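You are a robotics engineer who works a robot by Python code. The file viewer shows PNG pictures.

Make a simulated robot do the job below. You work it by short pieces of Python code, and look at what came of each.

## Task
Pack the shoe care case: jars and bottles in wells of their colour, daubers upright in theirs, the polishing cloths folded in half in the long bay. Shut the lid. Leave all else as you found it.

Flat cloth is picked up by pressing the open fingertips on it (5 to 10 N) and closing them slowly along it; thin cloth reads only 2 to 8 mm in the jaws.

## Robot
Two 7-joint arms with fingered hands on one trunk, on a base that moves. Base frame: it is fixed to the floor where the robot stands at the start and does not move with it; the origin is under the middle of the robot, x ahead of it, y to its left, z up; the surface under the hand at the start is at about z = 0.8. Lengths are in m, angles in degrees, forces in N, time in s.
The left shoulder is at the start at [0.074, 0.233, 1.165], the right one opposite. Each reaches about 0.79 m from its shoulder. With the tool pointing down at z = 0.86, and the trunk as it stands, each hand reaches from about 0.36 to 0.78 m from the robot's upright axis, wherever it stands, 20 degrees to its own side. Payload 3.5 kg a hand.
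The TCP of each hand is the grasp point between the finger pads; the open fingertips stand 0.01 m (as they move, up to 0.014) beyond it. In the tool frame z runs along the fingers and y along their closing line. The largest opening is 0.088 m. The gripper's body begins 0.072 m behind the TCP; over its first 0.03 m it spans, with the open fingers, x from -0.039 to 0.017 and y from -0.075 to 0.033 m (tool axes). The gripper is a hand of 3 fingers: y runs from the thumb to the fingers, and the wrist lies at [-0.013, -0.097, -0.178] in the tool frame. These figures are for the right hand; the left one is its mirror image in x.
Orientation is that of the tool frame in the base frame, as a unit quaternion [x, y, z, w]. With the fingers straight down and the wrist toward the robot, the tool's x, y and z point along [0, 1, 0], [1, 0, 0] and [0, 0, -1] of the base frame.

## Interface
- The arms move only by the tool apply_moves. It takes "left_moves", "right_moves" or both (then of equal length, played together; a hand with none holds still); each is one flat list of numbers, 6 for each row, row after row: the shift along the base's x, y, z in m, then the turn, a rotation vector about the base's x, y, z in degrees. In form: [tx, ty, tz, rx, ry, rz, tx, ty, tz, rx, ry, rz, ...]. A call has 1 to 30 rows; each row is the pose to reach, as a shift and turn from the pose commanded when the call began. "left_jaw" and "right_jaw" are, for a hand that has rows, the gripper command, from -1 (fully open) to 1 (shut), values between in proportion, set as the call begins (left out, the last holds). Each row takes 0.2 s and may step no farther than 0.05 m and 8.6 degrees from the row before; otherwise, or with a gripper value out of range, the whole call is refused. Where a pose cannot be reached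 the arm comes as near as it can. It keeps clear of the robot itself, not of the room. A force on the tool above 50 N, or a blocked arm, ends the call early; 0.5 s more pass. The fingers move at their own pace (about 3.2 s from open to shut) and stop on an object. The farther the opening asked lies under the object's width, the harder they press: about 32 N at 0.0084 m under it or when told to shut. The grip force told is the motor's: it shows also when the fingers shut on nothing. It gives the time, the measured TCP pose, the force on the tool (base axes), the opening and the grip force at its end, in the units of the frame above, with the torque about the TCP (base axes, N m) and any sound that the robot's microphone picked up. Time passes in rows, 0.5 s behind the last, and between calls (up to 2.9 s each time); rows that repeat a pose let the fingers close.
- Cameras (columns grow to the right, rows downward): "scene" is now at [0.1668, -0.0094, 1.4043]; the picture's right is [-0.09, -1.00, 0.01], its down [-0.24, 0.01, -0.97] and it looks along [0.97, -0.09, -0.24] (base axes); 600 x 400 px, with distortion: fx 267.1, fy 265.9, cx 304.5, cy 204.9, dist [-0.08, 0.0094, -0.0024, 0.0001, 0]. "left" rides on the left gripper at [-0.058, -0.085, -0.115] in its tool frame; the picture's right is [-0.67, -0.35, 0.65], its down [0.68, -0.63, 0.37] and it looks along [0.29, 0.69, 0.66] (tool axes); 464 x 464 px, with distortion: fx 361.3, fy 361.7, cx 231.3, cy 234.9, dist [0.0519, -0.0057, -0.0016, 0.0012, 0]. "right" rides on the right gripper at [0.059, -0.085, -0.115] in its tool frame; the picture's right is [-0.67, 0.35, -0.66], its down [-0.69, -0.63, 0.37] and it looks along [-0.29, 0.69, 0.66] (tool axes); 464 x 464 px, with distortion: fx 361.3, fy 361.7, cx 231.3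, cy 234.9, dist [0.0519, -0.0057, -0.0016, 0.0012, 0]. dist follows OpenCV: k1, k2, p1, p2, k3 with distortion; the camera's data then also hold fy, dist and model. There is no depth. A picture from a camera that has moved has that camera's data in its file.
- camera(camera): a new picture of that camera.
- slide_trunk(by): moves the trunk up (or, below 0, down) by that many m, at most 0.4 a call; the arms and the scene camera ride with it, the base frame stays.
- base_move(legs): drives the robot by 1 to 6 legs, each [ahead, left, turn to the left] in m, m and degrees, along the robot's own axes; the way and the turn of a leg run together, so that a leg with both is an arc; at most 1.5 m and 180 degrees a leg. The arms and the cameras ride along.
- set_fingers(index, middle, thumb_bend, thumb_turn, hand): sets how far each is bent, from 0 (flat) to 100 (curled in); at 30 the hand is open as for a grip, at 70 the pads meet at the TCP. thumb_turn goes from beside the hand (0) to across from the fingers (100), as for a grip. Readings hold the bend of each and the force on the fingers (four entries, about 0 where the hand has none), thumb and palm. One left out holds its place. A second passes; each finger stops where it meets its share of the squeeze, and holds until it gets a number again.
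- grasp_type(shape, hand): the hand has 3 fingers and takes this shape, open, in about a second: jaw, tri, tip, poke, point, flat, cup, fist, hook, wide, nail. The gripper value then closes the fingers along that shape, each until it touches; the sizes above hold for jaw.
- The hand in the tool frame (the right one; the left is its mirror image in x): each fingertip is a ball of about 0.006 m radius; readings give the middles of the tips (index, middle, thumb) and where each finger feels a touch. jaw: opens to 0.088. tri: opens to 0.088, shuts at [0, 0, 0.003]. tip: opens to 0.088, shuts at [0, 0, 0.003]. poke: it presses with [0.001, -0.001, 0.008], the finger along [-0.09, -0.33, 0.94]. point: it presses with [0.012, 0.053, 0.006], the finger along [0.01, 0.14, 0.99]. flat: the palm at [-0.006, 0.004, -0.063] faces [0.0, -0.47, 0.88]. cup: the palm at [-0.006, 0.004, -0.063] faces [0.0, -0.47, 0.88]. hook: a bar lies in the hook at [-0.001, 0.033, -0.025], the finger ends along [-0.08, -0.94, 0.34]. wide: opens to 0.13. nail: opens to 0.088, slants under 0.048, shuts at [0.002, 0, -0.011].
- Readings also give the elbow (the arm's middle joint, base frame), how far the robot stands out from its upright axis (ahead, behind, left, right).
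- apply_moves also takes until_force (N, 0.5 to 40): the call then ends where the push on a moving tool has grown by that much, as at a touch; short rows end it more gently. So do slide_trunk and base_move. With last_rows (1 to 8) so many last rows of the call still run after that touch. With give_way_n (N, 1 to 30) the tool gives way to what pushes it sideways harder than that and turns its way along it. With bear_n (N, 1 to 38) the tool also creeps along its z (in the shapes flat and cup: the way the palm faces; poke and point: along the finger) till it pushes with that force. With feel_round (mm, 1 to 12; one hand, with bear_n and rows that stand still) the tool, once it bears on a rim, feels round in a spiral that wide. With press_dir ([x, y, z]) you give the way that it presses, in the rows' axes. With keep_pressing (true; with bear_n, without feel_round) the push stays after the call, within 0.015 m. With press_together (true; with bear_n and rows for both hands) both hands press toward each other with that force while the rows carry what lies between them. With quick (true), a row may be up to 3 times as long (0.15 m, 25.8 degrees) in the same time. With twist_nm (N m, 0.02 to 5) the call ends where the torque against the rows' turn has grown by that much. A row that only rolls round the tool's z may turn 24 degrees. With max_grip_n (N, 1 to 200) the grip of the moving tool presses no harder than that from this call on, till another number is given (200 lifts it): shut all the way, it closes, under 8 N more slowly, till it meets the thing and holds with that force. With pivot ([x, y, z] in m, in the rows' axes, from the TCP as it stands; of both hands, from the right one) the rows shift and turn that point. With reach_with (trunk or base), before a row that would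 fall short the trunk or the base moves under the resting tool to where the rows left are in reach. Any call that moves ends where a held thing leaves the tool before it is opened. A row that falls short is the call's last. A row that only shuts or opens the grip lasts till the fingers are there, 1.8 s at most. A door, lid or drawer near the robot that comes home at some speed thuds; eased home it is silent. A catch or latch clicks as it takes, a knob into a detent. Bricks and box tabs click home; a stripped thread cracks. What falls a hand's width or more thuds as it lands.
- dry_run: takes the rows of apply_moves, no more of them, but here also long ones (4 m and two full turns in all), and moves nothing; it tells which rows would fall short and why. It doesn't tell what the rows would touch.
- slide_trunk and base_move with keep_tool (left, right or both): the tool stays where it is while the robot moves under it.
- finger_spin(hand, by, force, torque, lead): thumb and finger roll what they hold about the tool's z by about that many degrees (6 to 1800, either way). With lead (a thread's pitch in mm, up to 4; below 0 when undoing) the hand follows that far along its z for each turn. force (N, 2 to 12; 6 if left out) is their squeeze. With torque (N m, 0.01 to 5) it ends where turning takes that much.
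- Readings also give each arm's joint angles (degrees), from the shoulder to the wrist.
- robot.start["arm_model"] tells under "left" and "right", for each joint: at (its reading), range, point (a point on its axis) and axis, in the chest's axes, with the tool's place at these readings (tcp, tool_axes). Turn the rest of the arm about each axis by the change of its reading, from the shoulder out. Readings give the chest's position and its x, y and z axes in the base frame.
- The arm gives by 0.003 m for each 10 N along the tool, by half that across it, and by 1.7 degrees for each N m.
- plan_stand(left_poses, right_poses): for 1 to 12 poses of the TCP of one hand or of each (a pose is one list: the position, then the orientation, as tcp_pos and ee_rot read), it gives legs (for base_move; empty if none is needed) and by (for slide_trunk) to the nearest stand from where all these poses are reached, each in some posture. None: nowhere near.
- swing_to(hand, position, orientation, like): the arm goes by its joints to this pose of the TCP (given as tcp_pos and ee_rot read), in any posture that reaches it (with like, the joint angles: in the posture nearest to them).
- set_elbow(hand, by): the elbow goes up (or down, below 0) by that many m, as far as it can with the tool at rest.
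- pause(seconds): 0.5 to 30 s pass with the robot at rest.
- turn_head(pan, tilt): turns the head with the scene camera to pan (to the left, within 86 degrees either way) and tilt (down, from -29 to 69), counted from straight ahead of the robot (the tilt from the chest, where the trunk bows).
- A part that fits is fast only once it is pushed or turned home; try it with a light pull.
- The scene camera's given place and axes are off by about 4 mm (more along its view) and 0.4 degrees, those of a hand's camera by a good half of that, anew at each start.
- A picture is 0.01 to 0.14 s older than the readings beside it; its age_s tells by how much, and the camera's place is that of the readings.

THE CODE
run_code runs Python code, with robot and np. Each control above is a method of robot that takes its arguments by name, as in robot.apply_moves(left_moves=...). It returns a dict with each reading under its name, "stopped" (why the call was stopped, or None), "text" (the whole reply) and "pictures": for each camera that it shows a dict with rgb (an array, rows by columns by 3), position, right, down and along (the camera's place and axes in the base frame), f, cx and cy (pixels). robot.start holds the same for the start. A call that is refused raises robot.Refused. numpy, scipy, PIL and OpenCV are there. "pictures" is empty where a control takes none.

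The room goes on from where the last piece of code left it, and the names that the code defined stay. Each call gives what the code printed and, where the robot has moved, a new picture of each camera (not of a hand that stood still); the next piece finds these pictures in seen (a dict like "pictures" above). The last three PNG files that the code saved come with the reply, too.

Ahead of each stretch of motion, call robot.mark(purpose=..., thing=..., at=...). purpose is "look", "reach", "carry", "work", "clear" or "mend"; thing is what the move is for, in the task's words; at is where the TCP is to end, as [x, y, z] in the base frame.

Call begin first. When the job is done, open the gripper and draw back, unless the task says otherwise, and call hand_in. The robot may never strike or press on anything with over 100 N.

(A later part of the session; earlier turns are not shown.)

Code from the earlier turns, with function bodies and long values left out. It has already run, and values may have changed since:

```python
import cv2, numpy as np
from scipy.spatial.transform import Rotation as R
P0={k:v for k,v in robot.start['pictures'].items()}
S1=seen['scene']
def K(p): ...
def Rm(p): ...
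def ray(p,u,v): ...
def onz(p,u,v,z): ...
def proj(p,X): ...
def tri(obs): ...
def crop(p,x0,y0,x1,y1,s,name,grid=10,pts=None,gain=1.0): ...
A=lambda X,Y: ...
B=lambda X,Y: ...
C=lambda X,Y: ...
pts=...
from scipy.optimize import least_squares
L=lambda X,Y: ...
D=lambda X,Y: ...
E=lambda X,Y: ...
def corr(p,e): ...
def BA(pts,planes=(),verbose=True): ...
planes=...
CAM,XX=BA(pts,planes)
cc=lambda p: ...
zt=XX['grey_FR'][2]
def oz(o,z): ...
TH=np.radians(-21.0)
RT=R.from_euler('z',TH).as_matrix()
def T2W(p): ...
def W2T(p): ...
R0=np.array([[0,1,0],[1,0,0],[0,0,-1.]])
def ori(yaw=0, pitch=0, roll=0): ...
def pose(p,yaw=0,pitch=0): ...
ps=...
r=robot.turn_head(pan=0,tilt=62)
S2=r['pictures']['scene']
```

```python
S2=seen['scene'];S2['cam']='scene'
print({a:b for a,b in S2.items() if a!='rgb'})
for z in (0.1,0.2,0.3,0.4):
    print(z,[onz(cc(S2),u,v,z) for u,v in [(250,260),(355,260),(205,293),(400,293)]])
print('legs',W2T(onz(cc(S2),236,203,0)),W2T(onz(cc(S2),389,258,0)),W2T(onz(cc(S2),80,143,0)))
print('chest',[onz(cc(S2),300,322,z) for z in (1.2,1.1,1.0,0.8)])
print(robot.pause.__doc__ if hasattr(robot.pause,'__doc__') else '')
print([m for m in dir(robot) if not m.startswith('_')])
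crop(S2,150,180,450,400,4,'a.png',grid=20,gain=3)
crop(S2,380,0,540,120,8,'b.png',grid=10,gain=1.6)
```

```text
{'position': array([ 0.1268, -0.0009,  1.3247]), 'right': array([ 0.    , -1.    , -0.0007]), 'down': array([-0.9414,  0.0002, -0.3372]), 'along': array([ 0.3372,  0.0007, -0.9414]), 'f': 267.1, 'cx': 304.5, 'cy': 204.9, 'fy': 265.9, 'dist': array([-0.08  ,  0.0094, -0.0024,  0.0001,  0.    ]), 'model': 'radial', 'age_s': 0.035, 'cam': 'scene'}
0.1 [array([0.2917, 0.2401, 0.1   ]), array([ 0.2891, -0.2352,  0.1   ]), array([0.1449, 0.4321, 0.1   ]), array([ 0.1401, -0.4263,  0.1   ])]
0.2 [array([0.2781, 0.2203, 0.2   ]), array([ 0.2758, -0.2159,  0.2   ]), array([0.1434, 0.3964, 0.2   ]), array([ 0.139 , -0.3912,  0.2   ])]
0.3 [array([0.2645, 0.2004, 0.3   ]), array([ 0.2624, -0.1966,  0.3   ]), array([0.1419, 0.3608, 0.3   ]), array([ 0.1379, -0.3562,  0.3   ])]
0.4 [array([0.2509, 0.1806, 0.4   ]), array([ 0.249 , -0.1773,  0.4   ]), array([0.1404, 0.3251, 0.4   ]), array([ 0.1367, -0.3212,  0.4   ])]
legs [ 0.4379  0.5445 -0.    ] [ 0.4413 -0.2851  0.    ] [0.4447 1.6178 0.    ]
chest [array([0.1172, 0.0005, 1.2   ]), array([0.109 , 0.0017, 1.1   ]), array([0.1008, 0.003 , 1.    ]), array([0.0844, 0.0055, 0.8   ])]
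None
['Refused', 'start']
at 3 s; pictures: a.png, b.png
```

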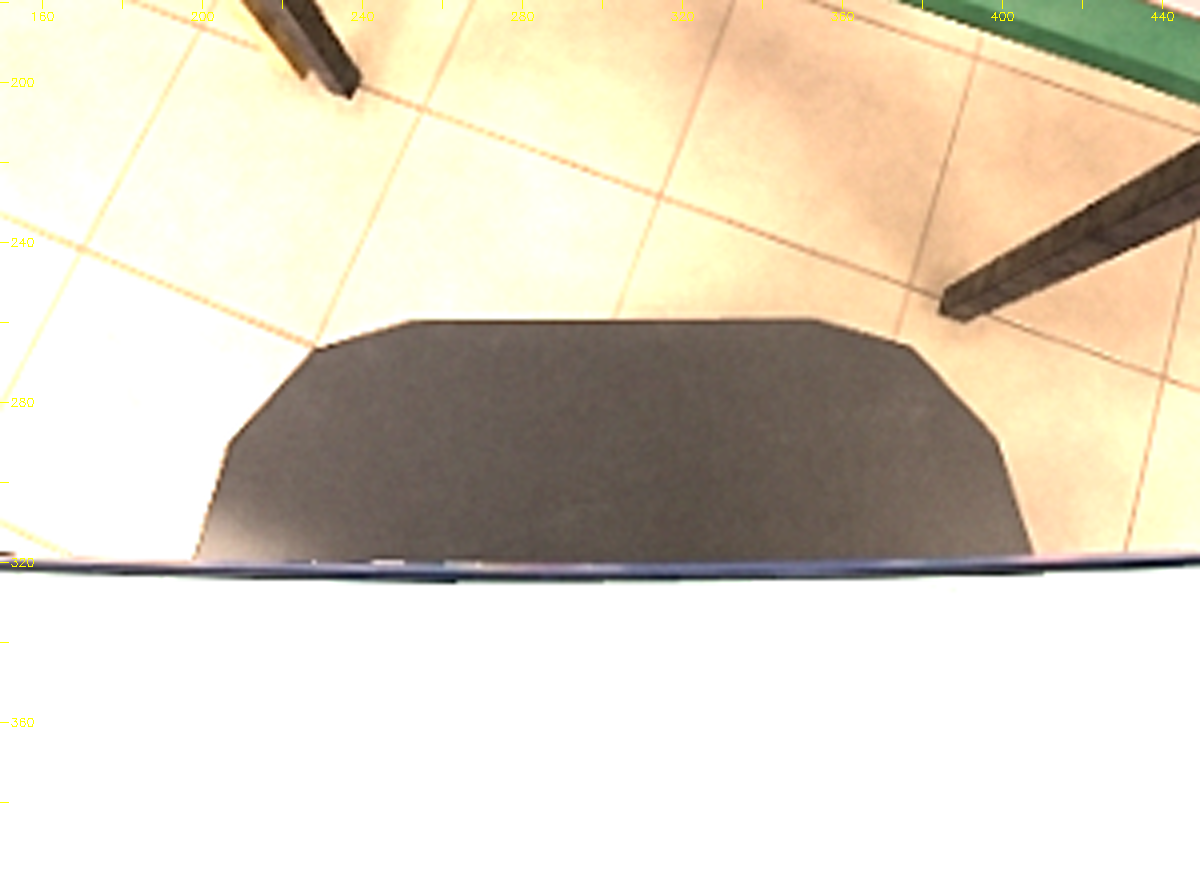

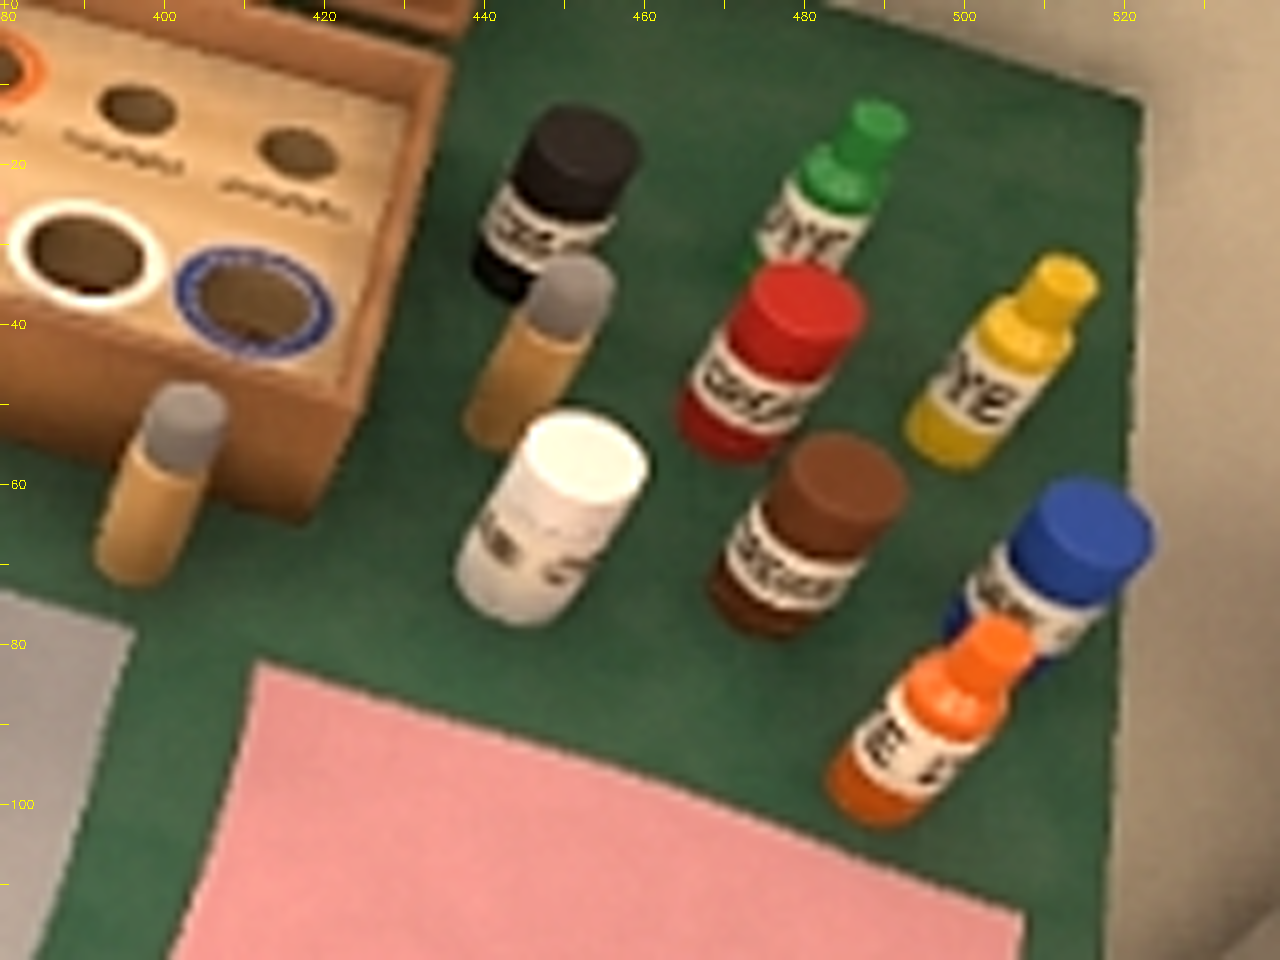

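```python
robot.mark(purpose="reach", thing="jars and bottles (lower the trunk for reach)", at=[0.4665,-0.3105,1.049])
r=robot.slide_trunk(by=-0.1)
print(r['text'])
r2=robot.camera(camera='scene');S3=r2['pictures']['scene'];S3['cam']='scene'
print({a:b for a,b in S3.items() if a!='rgb'})
```

```text
clock: 4.5
left_tcp_pos: [0.4348, 0.0993, 1.02]
left_ee_rot: [0.708, 0.706, 0.002, -0.002]
left_ft_force: [1.0, -0.1, 0.2]
left_ft_torque: [-0.03, 0.01, -0.07]
left_gripper_width: 0.0877
left_grip_force: 0.1
left_shape: jaw
left_bend: [30.0, 30.0, 30.0, 97.0]
left_finger forces: [0.1, 0.0, 0.0, 0.0, 0.0, 0.1]
left_fingertips: [[-0.0048, 0.0487, 0.0018], [0.0086, 0.0499, 0.0029], [0.0, -0.05, 0.0011]]
left_joint angles: [135.1, 69.7, -80.9, 133.0, 120.5, -102.8, 125.7]
left_elbow: [0.311, 0.398, 1.214]
right_tcp_pos: [0.4649, -0.3102, 1.051]
right_ee_rot: [0.706, 0.708, 0.001, 0.0]
right_ft_force: [0.6, 0.2, -1.2]
right_ft_torque: [0.0, 0.09, -0.09]
right_gripper_width: 0.0877
right_grip_force: 0.0
right_shape: jaw
right_bend: [30.0, 30.0, 30.0, 97.0]
right_finger forces: [0.0, 0.0, 0.0, 0.0, 0.1, 0.0]
right_fingertips: [[0.0049, 0.0491, 0.0017], [-0.0093, 0.0498, 0.0031], [0.0001, -0.0506, 0.0008]]
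right_joint angles: [106.4, 107.2, -57.6, 125.5, -113.6, 94.8, -160.1]
right_elbow: [0.168, -0.514, 1.146]
trunk travel left (down, up): [-0.125, 0.33]
robot x, y, heading: [-0.0015, 0.0014, 0.1]
stands out: [0.53, 0.24, 0.46, 0.59]
chest position: [0.0581, -0.0007, 1.0377]
chest axes: [[0.9585, 0.0002, -0.285], [0.0, 1.0, 0.0007], [0.285, -0.0007, 0.9585]]
head pan, tilt: [0.0, 62.1]
{'position': array([ 0.1939, -0.0008,  1.1969]), 'right': array([ 0.0001, -1.    , -0.0007]), 'down': array([-0.9804,  0.0001, -0.1969]), 'along': array([ 0.1969,  0.0007, -0.9804]), 'f': 267.1, 'cx': 304.5, 'cy': 204.9, 'fy': 265.9, 'dist': array([-0.08  ,  0.0094, -0.0024,  0.0001,  0.    ]), 'model': 'radial', 'age_s': 0.036, 'cam': 'scene'}
at 4 s; pictures: scene, right, left
```

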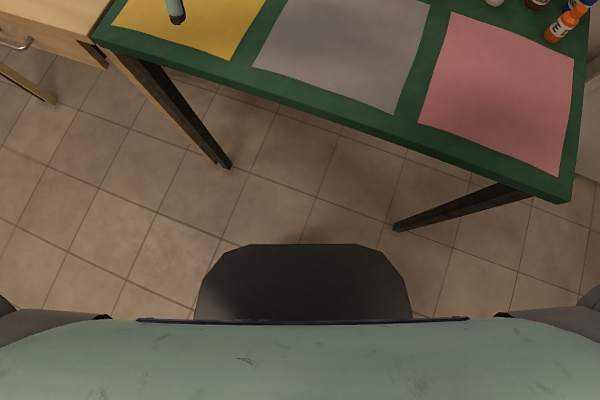

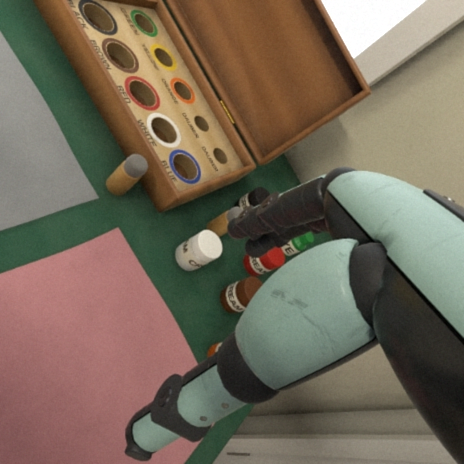

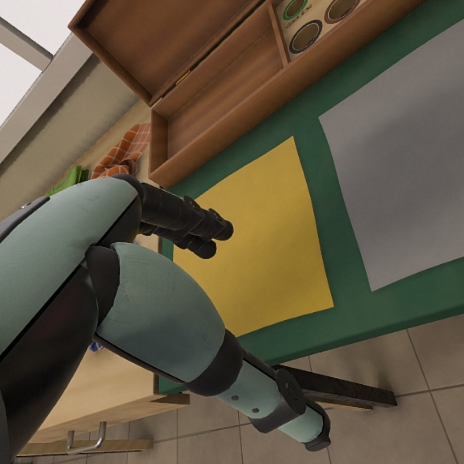

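```python
R3=seen['right'];R3['cam']='right';L3=seen['left'];L3['cam']='left'
ST={}
def upd(r):
    global ST
    ST=r
    if r.get('stopped'): print('STOPPED:',r['stopped'])
    for k,p in r.get('pictures',{}).items(): p['cam']=k
    return r
def tcp(h): return W2T(ST[h+'_tcp_pos'])
def rot(h): return R.from_quat(ST[h+'_ee_rot']).as_matrix()
def show(h):
    e=np.degrees(R.from_matrix(RT.T@rot(h)@R0.T).as_rotvec())
    print(h,'T',tcp(h),'rv',np.round(e,1),'F',np.round(RT.T@np.array(ST[h+'_ft_force']),1),'w',ST[h+'_gripper_width'],'g',ST[h+'_grip_force'],'ff',ST[h+'_finger forces'],'q',ST[h+'_joint angles'],'elb',W2T(ST[h+'_elbow']),'t',ST['clock'])
    for k in ST:
        if 'sound' in k or 'heard' in k: print(k,ST[k])
def cam(c):
    p=robot.camera(camera=c)['pictures'][c];p['cam']=c;return p
robot.mark(purpose="reach", thing="jars and bottles (drive up to the table)", at=[0.65,-0.21,1.05])
r=upd(robot.base_move(legs=[[0.185,0.10,0]]))
print(r['text'])
r=upd(robot.turn_head(pan=-35,tilt=27))
show('right');show('left')
```

```text
clock: 6.7
left_tcp_pos: [0.6191, 0.2022, 1.0187]
left_ee_rot: [0.708, 0.706, 0.001, -0.002]
left_ft_force: [0.8, 0.6, 0.1]
left_ft_torque: [-0.12, -0.14, -0.22]
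left_gripper_width: 0.0877
left_grip_force: 0.0
left_shape: jaw
left_bend: [30.0, 30.0, 30.0, 97.0]
left_finger forces: [0.0, 0.1, 0.0, 0.0, 0.0, 0.0]
left_fingertips: [[-0.0048, 0.0487, 0.0018], [0.0086, 0.0499, 0.0029], [0.0, -0.05, 0.0011]]
left_joint angles: [134.9, 69.7, -80.9, 133.0, 120.4, -102.8, 125.7]
left_elbow: [0.495, 0.501, 1.214]
right_tcp_pos: [0.6492, -0.2075, 1.0494]
right_ee_rot: [0.707, 0.708, 0.0, -0.001]
right_ft_force: [-1.0, 0.7, 0.2]
right_ft_torque: [-0.17, -0.06, -0.16]
right_gripper_width: 0.0877
right_grip_force: 0.0
right_shape: jaw
right_bend: [30.0, 30.0, 30.0, 97.0]
right_finger forces: [0.0, 0.1, 0.1, 0.0, 0.0, 0.1]
right_fingertips: [[0.0049, 0.0491, 0.0017], [-0.0093, 0.0498, 0.0031], [0.0001, -0.0506, 0.0008]]
right_joint angles: [106.4, 107.2, -57.8, 125.5, -113.6, 94.6, -160.1]
right_elbow: [0.351, -0.411, 1.145]
trunk travel left (down, up): [-0.124, 0.33]
robot x, y, heading: [0.1851, 0.1032, -0.3]
stands out: [0.53, 0.26, 0.46, 0.59]
chest position: [0.2423, 0.1023, 1.0376]
chest axes: [[0.9583, -0.0001, -0.2858], [0.0003, 1.0, 0.0007], [0.2858, -0.0007, 0.9583]]
head pan, tilt: [0.0, 62.1]
right T [0.6809 0.0389 1.0489] rv [ 0.1  0.1 21.1] F [-1.3  0.5  0.6] w 0.0877 g 0.0 ff [0.1, 0.0, 0.1, 0.0, 0.1, 0.1] q [106.4, 107.2, -57.8, 125.5, -113.6, 94.6, -160.1] elb [ 0.4759 -0.2576  1.145 ] t 8.1
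left T [0.506  0.4106 1.0183] rv [ 0.3  0.2 20.8] F [ 1.2  0.8 -0.7] w 0.0877 g 0.0 ff [0.1, 0.0, 0.1, 0.0, 0.0, 0.1] q [134.9, 69.7, -80.9, 132.9, 120.3, -102.8, 125.6] elb [0.2835 0.6455 1.213 ] t 8.1
at 8 s; pictures: scene, right, left
```

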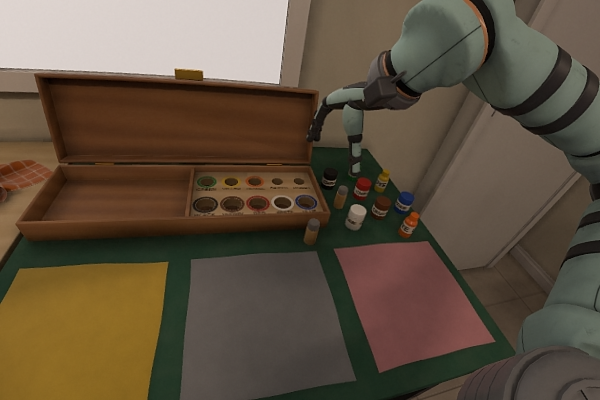

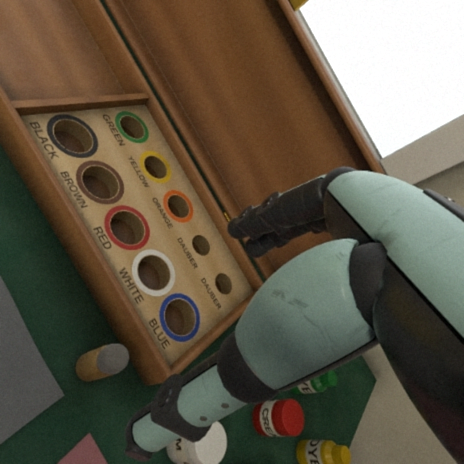

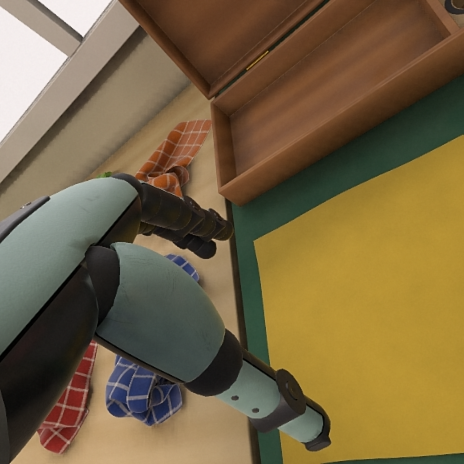

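```python
from scipy.ndimage import map_coordinates, gaussian_filter
S4=seen['scene'];S4['cam']='scene';R4=seen['right'];R4['cam']='right';L4=seen['left'];L4['cam']='left'
def projT(p,X): return proj(cc(p),np.atleast_2d(X)@RT.T)
def onzT(p,u,v,z): return W2T(onz(cc(p),u,v,z))
def circ(c,r,n=48,t0=0,t1=2*np.pi):
    t=np.linspace(t0,t1,n,endpoint=False);return np.array(c)+r*np.stack([np.cos(t),np.sin(t),0*t],1)
def edges(p,uv,nr,search=3,thr=6):
    if '_g' not in p: p['_g']=gaussian_filter(p['rgb'].astype(float),(0.6,0.6,0))
    im=p['_g'];s=np.arange(-search,search+.01,.25);out=[];ok=[]
    for q,n in zip(uv,nr):
        tt=np.array([-n[1],n[0]])
        vals=0
        for o in (-.7,0,.7):
            xy=q+o*tt+s[:,None]*n
            vals=vals+np.stack([map_coordinates(im[...,c],[xy[:,1],xy[:,0]],order=1,mode='nearest') for c in range(3)],1)/3
        g=np.linalg.norm(vals[4:]-vals[:-4],axis=1);ss=s[2:-2]
        i=np.argmax(g*(1-0.25*(ss/search)**2))
        good=0<i<len(g)-1 and g[i]>thr and 2<q[0]<im.shape[1]-3 and 2<q[1]<im.shape[0]-3
        d=ss[i]
        if good:
            j=slice(max(0,i-2),i+3);w=g[j]-g[j].min()+1e-6;d=(w*ss[j]).sum()/w.sum()
        out.append(q+d*n);ok.append(good)
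    return np.array(out),np.array(ok)
def normals(uv):
    t=np.roll(uv,-1,0)-np.roll(uv,1,0);t/=np.linalg.norm(t,axis=1)[:,None];return np.stack([t[:,1],-t[:,0]],1)
def fit_circle(p,c,r,searches=(3,2,1.75),fixr=False,mask=None):
    x=np.array([c[0],c[1],r]);z=c[2]
    for s in searches:
        uv=projT(p,circ([x[0],x[1],z],x[2]));nr=normals(uv);e,ok=edges(p,uv,nr,s)
        if mask is not None: ok&=mask(uv)
        if ok.sum()<12: return None
        f=lambda y:np.r_[((projT(p,circ([y[0],y[1],z],y[2]))-e)*nr).sum(1)[ok],(y[2]-r)*(1e5 if fixr else 1e2)]
        so=least_squares(f,x,loss='cauchy',f_scale=.3,x_scale=.001);x=so.x
    return x,ok.sum(),np.median(abs(so.fun))
WN=['black','brown','red','white','blue','green','yellow','orange','d1','d2']
WELL={k:W2T(XX['w_'+k]) for k in WN}
RO=dict(zip(WN,[.0255]*5+[.021]*3+[.0135]*2))
ob={}
for nm,p in [('R0',P0['right']),('R3',R3),('R4',R4),('S4',S4),('S1',S1),('L0',P0['left']),('L3',L3)]:
    for k in WN:
        u,v=projT(p,WELL[k])[0]
        if not(10<u<p['rgb'].shape[1]-10 and 10<v<p['rgb'].shape[0]-10): continue
        o=fit_circle(p,WELL[k],RO[k])
        if o is None: continue
        print(nm,k,np.round((o[0][:2]-WELL[k][:2])*1000,1),round(o[0][2]*1000,1),o[1],round(o[2],2));ob[nm,k]=(p,o)
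crop(R4,30,90,260,370,4,'a.png',gain=1.4,pts=np.vstack([projT(R4,circ([*ob['R4',k][1][0][:2],WELL[k][2]],ob['R4',k][1][0][2])) for k in WN]))
crop(S4,290,150,430,250,9,'b.png',gain=1.8)
```

```text
R0 black [ 1.  -0.3] 26.1 48 0.09
R0 brown [ 1.  -0.2] 26.2 48 0.1
R0 red [ 0.7 -0.3] 26.1 48 0.09
R0 blue [ 0.9 -0.1] 26.1 48 0.09
R0 green [ 0.8 -0.3] 22.2 48 0.1
R0 yellow [-1.6  2.7] 18.6 37 0.31
R0 orange [ 0.6 -0.4] 22.3 42 0.09
R0 d1 [-0.2 -0.5] 13.5 48 0.06
R0 d2 [-0.  -0.3] 13.4 48 0.07
R3 black [-1.  -1.1] 26.1 38 0.08
R3 brown [-1. -1.] 26.1 48 0.09
R3 red [-1.3 -1. ] 26.1 48 0.08
R3 white [-1.4 -0.7] 26.5 48 0.12
R3 blue [-1.  -0.5] 26.0 48 0.08
R3 green [-1.3 -1.1] 22.0 48 0.12
R3 yellow [-1.7  2.4] 18.8 34 0.31
R3 orange [-1.7 -1. ] 22.1 43 0.11
R3 d1 [-2.4 -0.8] 13.4 48 0.07
R3 d2 [-2.1 -0.5] 13.5 48 0.08
R4 black [ 0.8 -0.2] 26.1 48 0.07
R4 brown [ 0.7 -0.1] 26.2 48 0.07
R4 red [0.5 0.1] 26.2 48 0.1
R4 white [0.4 0.3] 26.5 48 0.1
R4 blue [0.8 0.6] 26.1 48 0.07
R4 green [ 0.3 -0.3] 22.1 48 0.09
R4 yellow [ 0.4 -0.2] 22.3 47 0.13
R4 orange [0.1 0. ] 22.2 48 0.1
R4 d1 [-0.5  0.3] 13.6 48 0.08
R4 d2 [-0.1  0.8] 13.7 48 0.1
S4 black [0.6 0.7] 26.2 48 0.1
S4 brown [0.6 0.8] 26.3 48 0.11
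S4 red [0.2 1. ] 26.4 43 0.11
S4 white [-0.3  1.3] 19.8 48 0.07
S4 blue [0.7 1.4] 26.4 48 0.1
S4 green [0.6 0.4] 22.2 43 0.08
S4 yellow [-0.6  0.2] 15.5 48 0.07
S4 orange [-1.   0.9] 15.4 48 0.09
S4 d1 [-0.9  1.1] 13.7 48 0.09
S4 d2 [-0.6  1.5] 13.5 48 0.09
S1 black [ 0.4 -0. ] 26.0 48 0.11
S1 brown [ 1.  -0.3] 26.0 48 0.12
S1 red [-0.3 -4.2] 23.2 48 0.17
S1 white [-0.5 -0.3] 19.4 48 0.06
S1 blue [ 0.5 -0.3] 26.3 48 0.12
S1 green [ 1.3 -0.5] 21.7 48 0.13
S1 yellow [-0.3 -0.4] 15.4 48 0.08
S1 orange [-1.6 -0.7] 15.1 48 0.11
S1 d1 [-1. -0.] 13.4 48 0.09
S1 d2 [-0.8  0.3] 13.0 48 0.08
L0 black [0.5 0.6] 26.2 48 0.1
L0 brown [0.5 0.7] 26.4 48 0.08
L0 red [0.3 0.9] 26.3 48 0.09
L0 green [0.7 0.5] 22.2 48 0.1
L0 yellow [ 1. -3.] 18.9 41 0.31
L3 black [-1.2  0.8] 26.2 48 0.11
at 8 s; pictures: a.png, b.png
```

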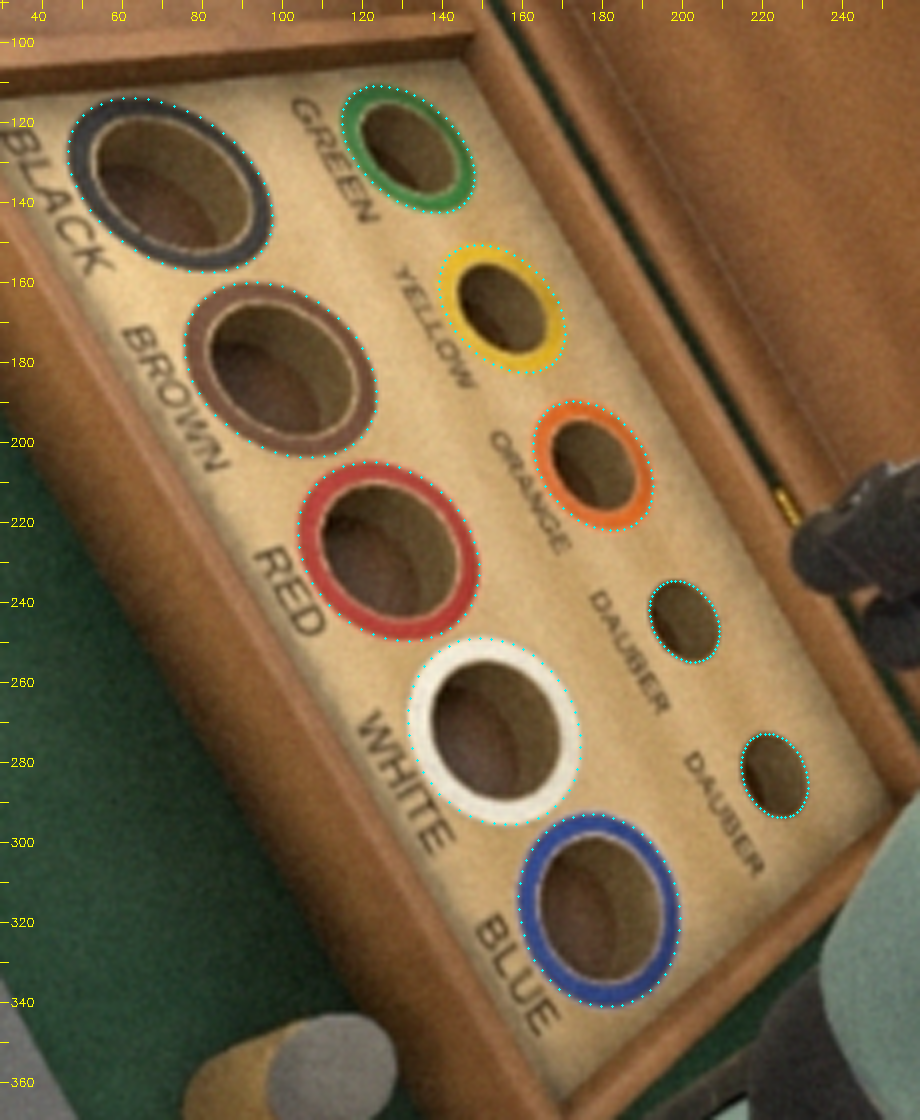

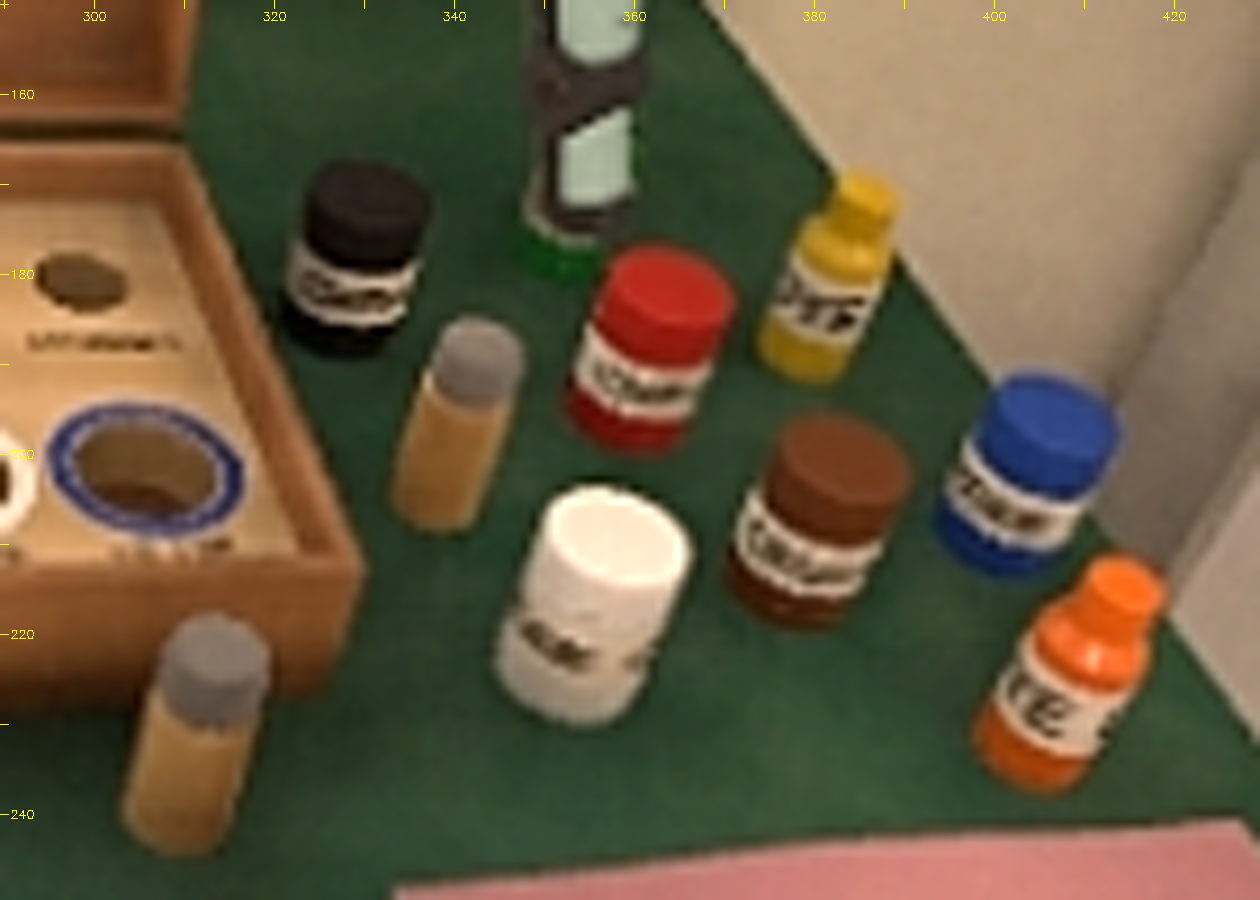

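```python
from scipy.spatial import ConvexHull
import shapely if False else None
```

```text
Traceback (most recent call last):
  File "code11", line 3
    import shapely if False else None
                   ^^
SyntaxError: invalid syntax
at 8 s; pictures: none, as the robot has not moved
```

```python
from scipy.spatial import ConvexHull
def sil_pts(p,model,step=1.5):
    # model: list of parts, each an (n,3) point cloud (convex); returns index pairs+weights of silhouette samples
    out=[];uvs=[projT(p,m) for m in model];hulls=[ConvexHull(u) for u in uvs]
    for k,(u,h) in enumerate(zip(uvs,hulls)):
        v=h.vertices
        acc=0
        for i,j in zip(v,np.roll(v,-1)):
            d=u[j]-u[i];l=np.linalg.norm(d)
            n=np.array([d[1],-d[0]])/l
            while acc<l:
                w=acc/l;q=u[i]+w*d;acc+=step
                if any(k2!=k and (h2.equations[:,:2]@q+h2.equations[:,2]).max()<0.5 for k2,h2 in enumerate(hulls)): continue
                out.append((k,i,j,w,n[0],n[1]))
            acc-=l
    return np.array(out)
def sil_eval(p,model,s):
    off=np.cumsum([0]+[len(m) for m in model]);u=projT(p,np.vstack(model));k=s[:,0].astype(int)
    i=s[:,1].astype(int)+off[k];j=s[:,2].astype(int)+off[k];return u[i]*(1-s[:,3:4])+u[j]*s[:,3:4]
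def mk(kind,c,sh,tilt=(0,0)):
    if kind=='jar': parts=[[(0,sh[0]),(sh[1],sh[0])]]
    elif kind=='bottle': parts=[[(0,sh[0]),(sh[3],sh[0]),(sh[3]+.005,sh[2])],[(sh[3],sh[2]),(sh[1],sh[2])]]
    else: parts=[[(0,sh[0]),(sh[3],sh[0]),(sh[1],sh[2])]]
    M=R.from_rotvec([tilt[0],tilt[1],0]).as_matrix()
    return [np.vstack([circ([0,0,z],r,36) for z,r in pt])@M.T+np.array(c) for pt in parts]
def fit_model(fn,x0,pics,sig,searches=(3,2,1.75),masks=None):
    x=np.array(x0,float);x0=x.copy()
    for s in searches:
        dat=[]
        for n,p in enumerate(pics):
            m=fn(x);sp=sil_pts(p,m);uv=sil_eval(p,m,sp);e,ok=edges(p,uv,sp[:,4:6],s)
            if masks and masks[n] is not None: ok&=masks[n](uv)
            dat.append((p,sp[ok],e[ok]))
        def f(y):
            m=fn(y);return np.concatenate([((sil_eval(p,m,sp)-e)*sp[:,4:6]).sum(1) for p,sp,e in dat if len(sp)]+[(y-x0)/np.array(sig)*.3])
        so=least_squares(f,x,loss='cauchy',f_scale=.35,x_scale=.001);x=so.x
    return x,np.median(abs(so.fun))
def outline(p,m): return sil_eval(p,m,sil_pts(p,m))
KIND=dict(zip(WN,['jar']*5+['bottle']*3+['dauber']*2))
SH={'jar':[.0175,.051],'bottle':[.0135,.064,.0085,.044],'dauber':[.0112,.062,.009,.048]}
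IT={'black':[.908,-.080],'brown':[.788,-.181],'red':[.863,-.160],'white':[.761,-.101],'blue':[.803,-.259],'green':[.951,-.173],'yellow':[.900,-.239],'orange':[.723,-.226],'d1':[.721,.018],'d2':[.827,-.086]}
VIS={'black':[S4,S1,S2,P0['right']],'brown':[S4,S1,S2,P0['right']],'red':[S4,S1,S2,P0['right'],R4],'white':[S4,S1,S2,P0['right'],R3],'blue':[S4,S1,S2],'green':[S1,S2,R4,P0['right']],'yellow':[S4,S1,S2,R4],'orange':[S4,S1,S2,P0['right']],'d1':[S4,S1,P0['right'],R3,R4],'d2':[S4,S1,S2,P0['right']]}
FIT={}
for k in WN:
    kd=KIND[k]
    x,e=fit_model(lambda y:mk(kd,[y[0],y[1],.8],y[2:]),IT[k]+SH[kd],VIS[k],[.01,.01]+[.003]*len(SH[kd]))
    FIT[k]=x;print(k,x,round(e,2))
allo=lambda p:np.vstack([outline(p,mk(KIND[k],[FIT[k][0],FIT[k][1],.8],FIT[k][2:])) for k in WN])
crop(S4,290,150,430,250,9,'a.png',gain=1.8,pts=allo(S4))
crop(P0['right'],60,180,300,400,5,'b.png',gain=1.3,pts=allo(P0['right']))
crop(R4,60,330,380,464,4,'c.png',gain=1.5,pts=allo(R4))
```

```text
black [ 0.9159 -0.082   0.0183  0.0496] 0.21
brown [ 0.7911 -0.1824  0.0187  0.0496] 0.17
red [ 0.8693 -0.1622  0.0189  0.0491] 0.15
white [ 0.7631 -0.1013  0.0191  0.0486] 0.18
blue [ 0.8083 -0.2632  0.0184  0.049 ] 0.32
green [ 0.9508 -0.173   0.0144  0.0639  0.0082  0.0427] 0.34
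yellow [ 0.8987 -0.2394  0.0153  0.0617  0.0104  0.0433] 0.24
orange [ 0.7239 -0.2275  0.0156  0.0622  0.0103  0.0421] 0.24
d1 [0.7225 0.0183 0.013  0.0563 0.0115 0.0474] 0.16
d2 [ 0.8332 -0.0864  0.0129  0.0574  0.0112  0.05  ] 0.18
at 8 s; pictures: a.png, b.png, c.png
```

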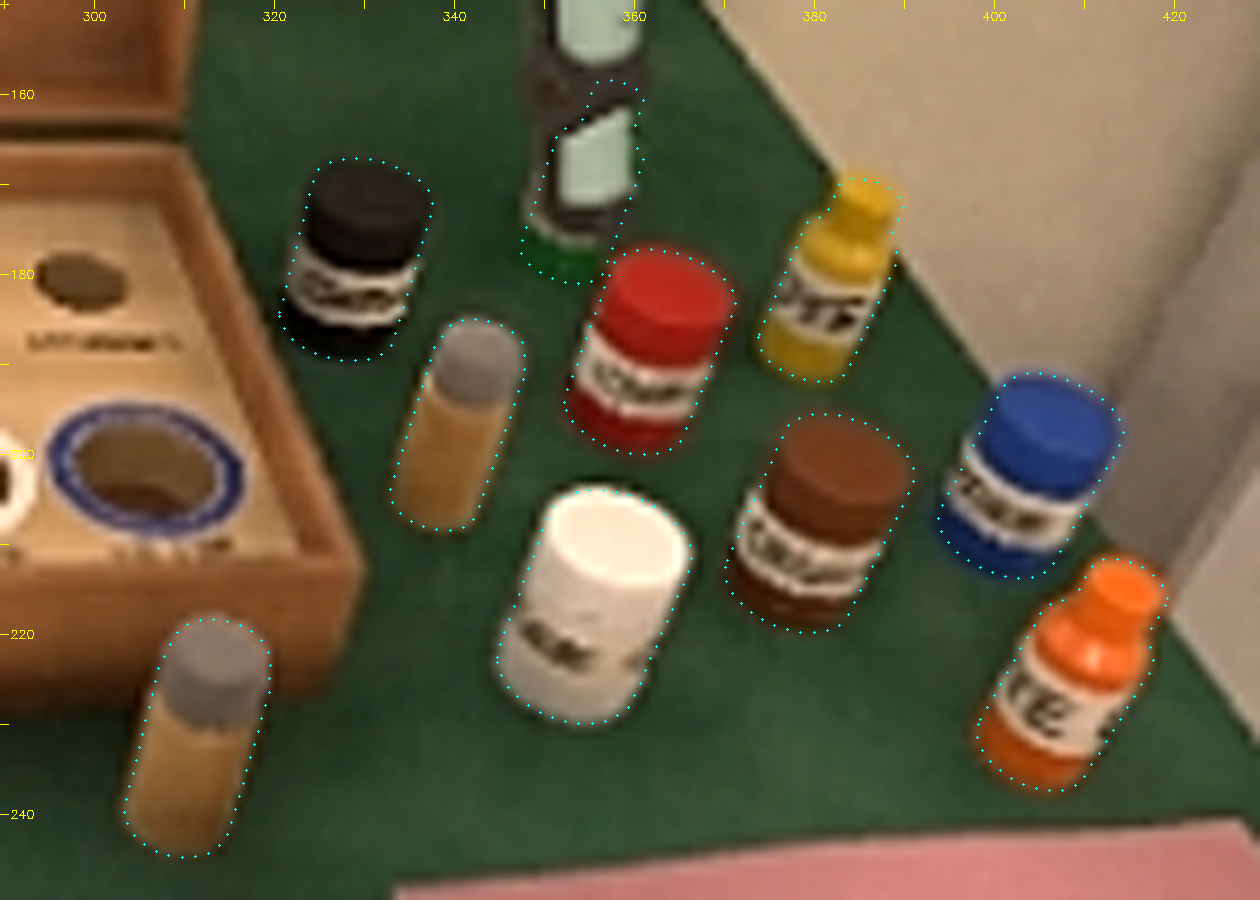

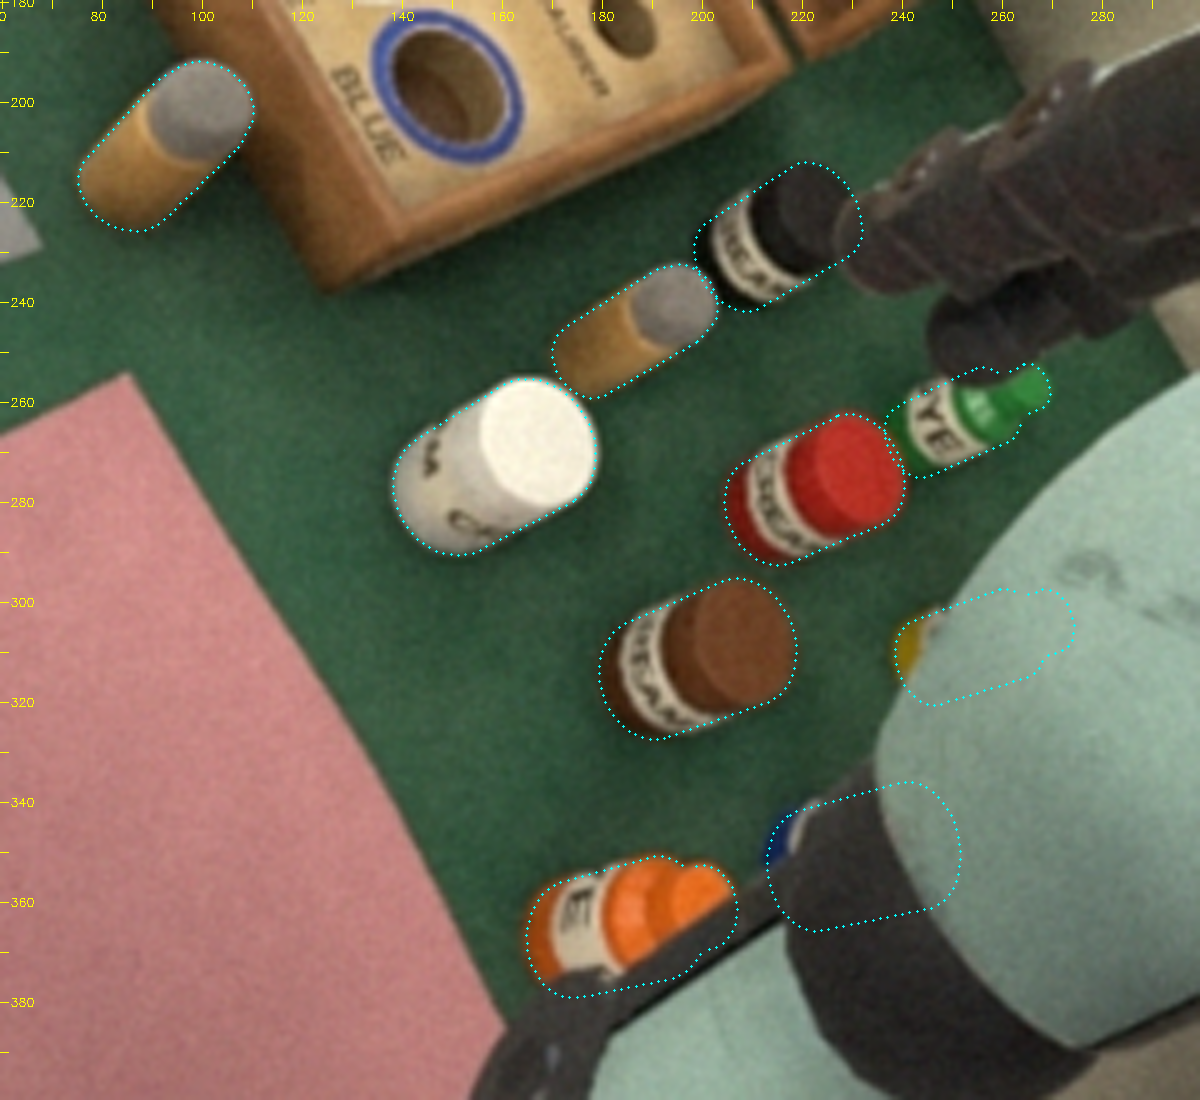

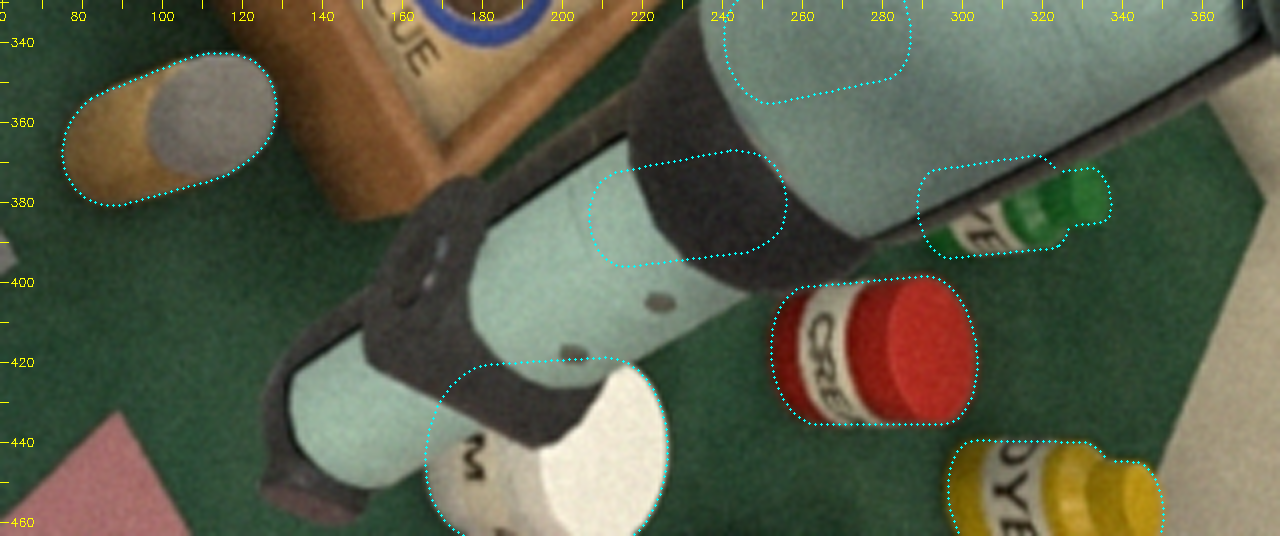

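```python
from scipy.spatial.transform import Slerp
for k in WN:
    IT[k]=FIT[k][:2].copy()
def blend(wps,rad=0.04):
    P=[np.array(w,float) for w in wps];out=[P[0]]
    for i in range(1,len(P)-1):
        a,b,c=P[i-1],P[i],P[i+1];la,lc=np.linalg.norm(b-a),np.linalg.norm(c-b)
        if la<1e-6 or lc<1e-6: continue
        r_=rad[i-1] if hasattr(rad,'__len__') else rad
        ra=min(r_,la*.5);rc=min(r_,lc*.5)
        s=b+(a-b)/la*ra;e=b+(c-b)/lc*rc
        for t in np.linspace(0,1,12): out.append((1-t)**2*s+2*t*(1-t)*b+t*t*e)
    out.append(P[-1]);return np.array(out)
def ease(n,ramp=3):
    i=np.arange(n);v=np.minimum(1,np.minimum((i+1)/(ramp+.5),(n-i)/(ramp+1.5)));return np.cumsum(v)/v.sum()
def plan(h,wps,Rg=None,step=.04,n=None,rad=.04,rspan=(0,.85)):
    p0=tcp(h);Rs=rot(h);P=blend([p0]+list(wps),rad)
    s=np.r_[0,np.cumsum(np.linalg.norm(np.diff(P,axis=0),axis=1))]
    rv=np.zeros(3) if Rg is None else R.from_matrix(Rg@Rs.T).as_rotvec()
    fr=lambda u:np.clip((u-rspan[0])/(rspan[1]-rspan[0]),0,1)
    if n is None:
        for n in range(1,31):
            u=ease(n);du=np.diff(np.r_[0,u]).max()
            if du*s[-1]<=step and np.diff(np.r_[0,fr(u)]).max()*np.degrees(np.linalg.norm(rv))<=7: break
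    u=ease(n)
    Q=np.stack([np.interp(u*s[-1],s,P[:,i]) for i in range(3)],1)
    return np.c_[(Q-p0)@RT.T,np.degrees(fr(u)[:,None]*rv)]
fl=lambda rows:[float(round(x,5)) for x in np.array(rows).ravel()]
jw=lambda w:float(np.clip(1-2*w/.088,-1,1))
def go(h,wps,Rg=None,w=None,step=.04,n=None,rad=.04,rspan=(0,.85),hold=0,dry=False,**kw):
    rows=plan(h,wps,Rg,step,n,rad,rspan)
    if hold: rows=np.vstack([rows]+[rows[-1:]]*hold)
    a={h+'_moves':fl(rows)}
    if dry: 
        r=robot.dry_run(**a);print(r['text']);return r
    if w is not None: a[h+'_jaw']=jw(w)
    r=upd(robot.apply_moves(**a,**kw));show(h);return r
def mark(purpose,thing,at): robot.mark(purpose=purpose,thing=thing,at=[float(x) for x in T2W(at)])
YAW=5
go('right',[[*IT['green'],.92],[*IT['green'],.86],[.85,.235,.93],[.898,.235,.86]],ori(YAW),dry=True,step=.048)
a,b=IT['white']
mark('reach','white jar',[a,b,.846])
r=go('right',[[a,b,.95],[a,b,.885]],ori(YAW),w=.058)
print(r['right_fingertips'],list(r['pictures']))
```

```text
right hand would fall short: row 6, 7, 8, 9, 10, 11 (row 6: joint 3, 7 at its end (1 is at the shoulder); short by 0.048 m and 1.0 degrees; another posture of the arm reaches the last pose; with reach_with the robot looks for a place from which the rows are in reach)
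right fingertips at the last pose, as now bent (base frame): [[0.97, -0.11, 0.86], [0.967, -0.124, 0.859], [0.873, -0.088, 0.861]]
right T [ 0.7618 -0.1007  0.8869] rv [0.3 0.2 5.3] F [-1.2 -1.6  0.5] w 0.0605 g 0.0 ff [0.0, 0.1, 0.0, 0.0, 0.0, 0.0] q [83.6, 117.5, -77.4, 117.7, -117.5, 53.5, -144.4] elb [ 0.4332 -0.2804  1.139 ] t 11.1
[[0.0053, 0.0346, 0.0036], [-0.0094, 0.0345, 0.0029], [-0.0011, -0.0352, 0.0026]] []
at 11 s; pictures: scene, right
```

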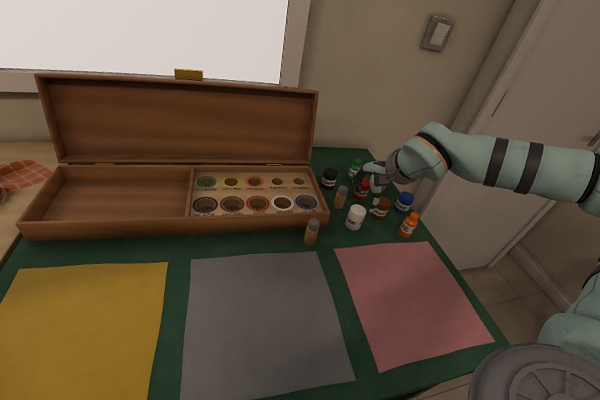

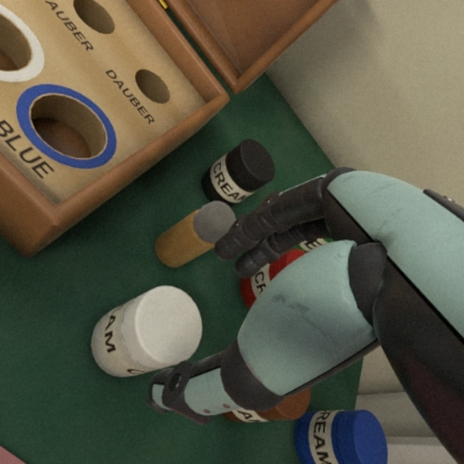

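```python
rr=upd(robot.camera(camera='right'));R5=rr['pictures']['right'];show('right') if 'right_tcp_pos' in rr else print(rr.keys())
print(seen['right']['position'],R5['position'],R5['age_s'])
thumbmask=lambda uv: ~((uv[:,1]>355)&(uv[:,0]>150))
for k,mk_ in [('white',thumbmask),('black',None),('d2',lambda uv:uv[:,0]<215)]:
    kd=KIND[k]
    x,e=fit_model(lambda y:mk(kd,[y[0],y[1],.8],y[2:]),FIT[k],[R5],[.01,.01]+[.001]*len(SH[kd]),searches=(6,4,3),masks=[mk_])
    print(k,x,x-FIT[k],round(e,2))
for k,r_ in [('blue',.0262),('blue',.0198),('d2',.0137),('d1',.0137)]:
    o=fit_circle(R5,WELL[k],r_,searches=(4,3,2));print(k,o[0],o[0][:2]-WELL[k][:2],o[1:])
crop(R5,0,0,300,420,3,'a.png',gain=1.3,pts=np.vstack([allo(R5),projT(R5,circ(WELL['blue'],.0262)),projT(R5,circ(WELL['blue'],.0198)),projT(R5,circ(WELL['blue']-[0,0,.023],.0198))]))
```

```text
dict_keys(['stopped', 'text', 'taken', 'pictures'])
[ 0.6085 -0.2893  1.0025] [ 0.6085 -0.2893  1.0025] 0.021
white [ 0.764  -0.1017  0.019   0.0488] [ 0.0009 -0.0004 -0.0001  0.0002] 0.13
black [ 0.9164 -0.0821  0.0186  0.0494] [ 0.0005 -0.0002  0.0004 -0.0002] 0.14
d2 [ 0.8338 -0.0868  0.013   0.056   0.0116  0.0448] [ 0.0006 -0.0004  0.0002 -0.0014  0.0004 -0.0052] 0.09
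blue [0.8174 0.0065 0.0261] [ 0.0015 -0.001 ] (np.int64(48), np.float64(0.08449559476301179))
blue [0.8172 0.0065 0.0194] [ 0.0013 -0.0011] (np.int64(48), np.float64(0.10594676388232417))
d2 [0.8978 0.0065 0.0137] [ 0.0001 -0.0011] (np.int64(48), np.float64(0.09910848707750988))
d1 [0.8981 0.0626 0.0137] [-0.0001 -0.0019] (np.int64(35), np.float64(0.06342754780102869))
at 11 s; pictures: a.png
```

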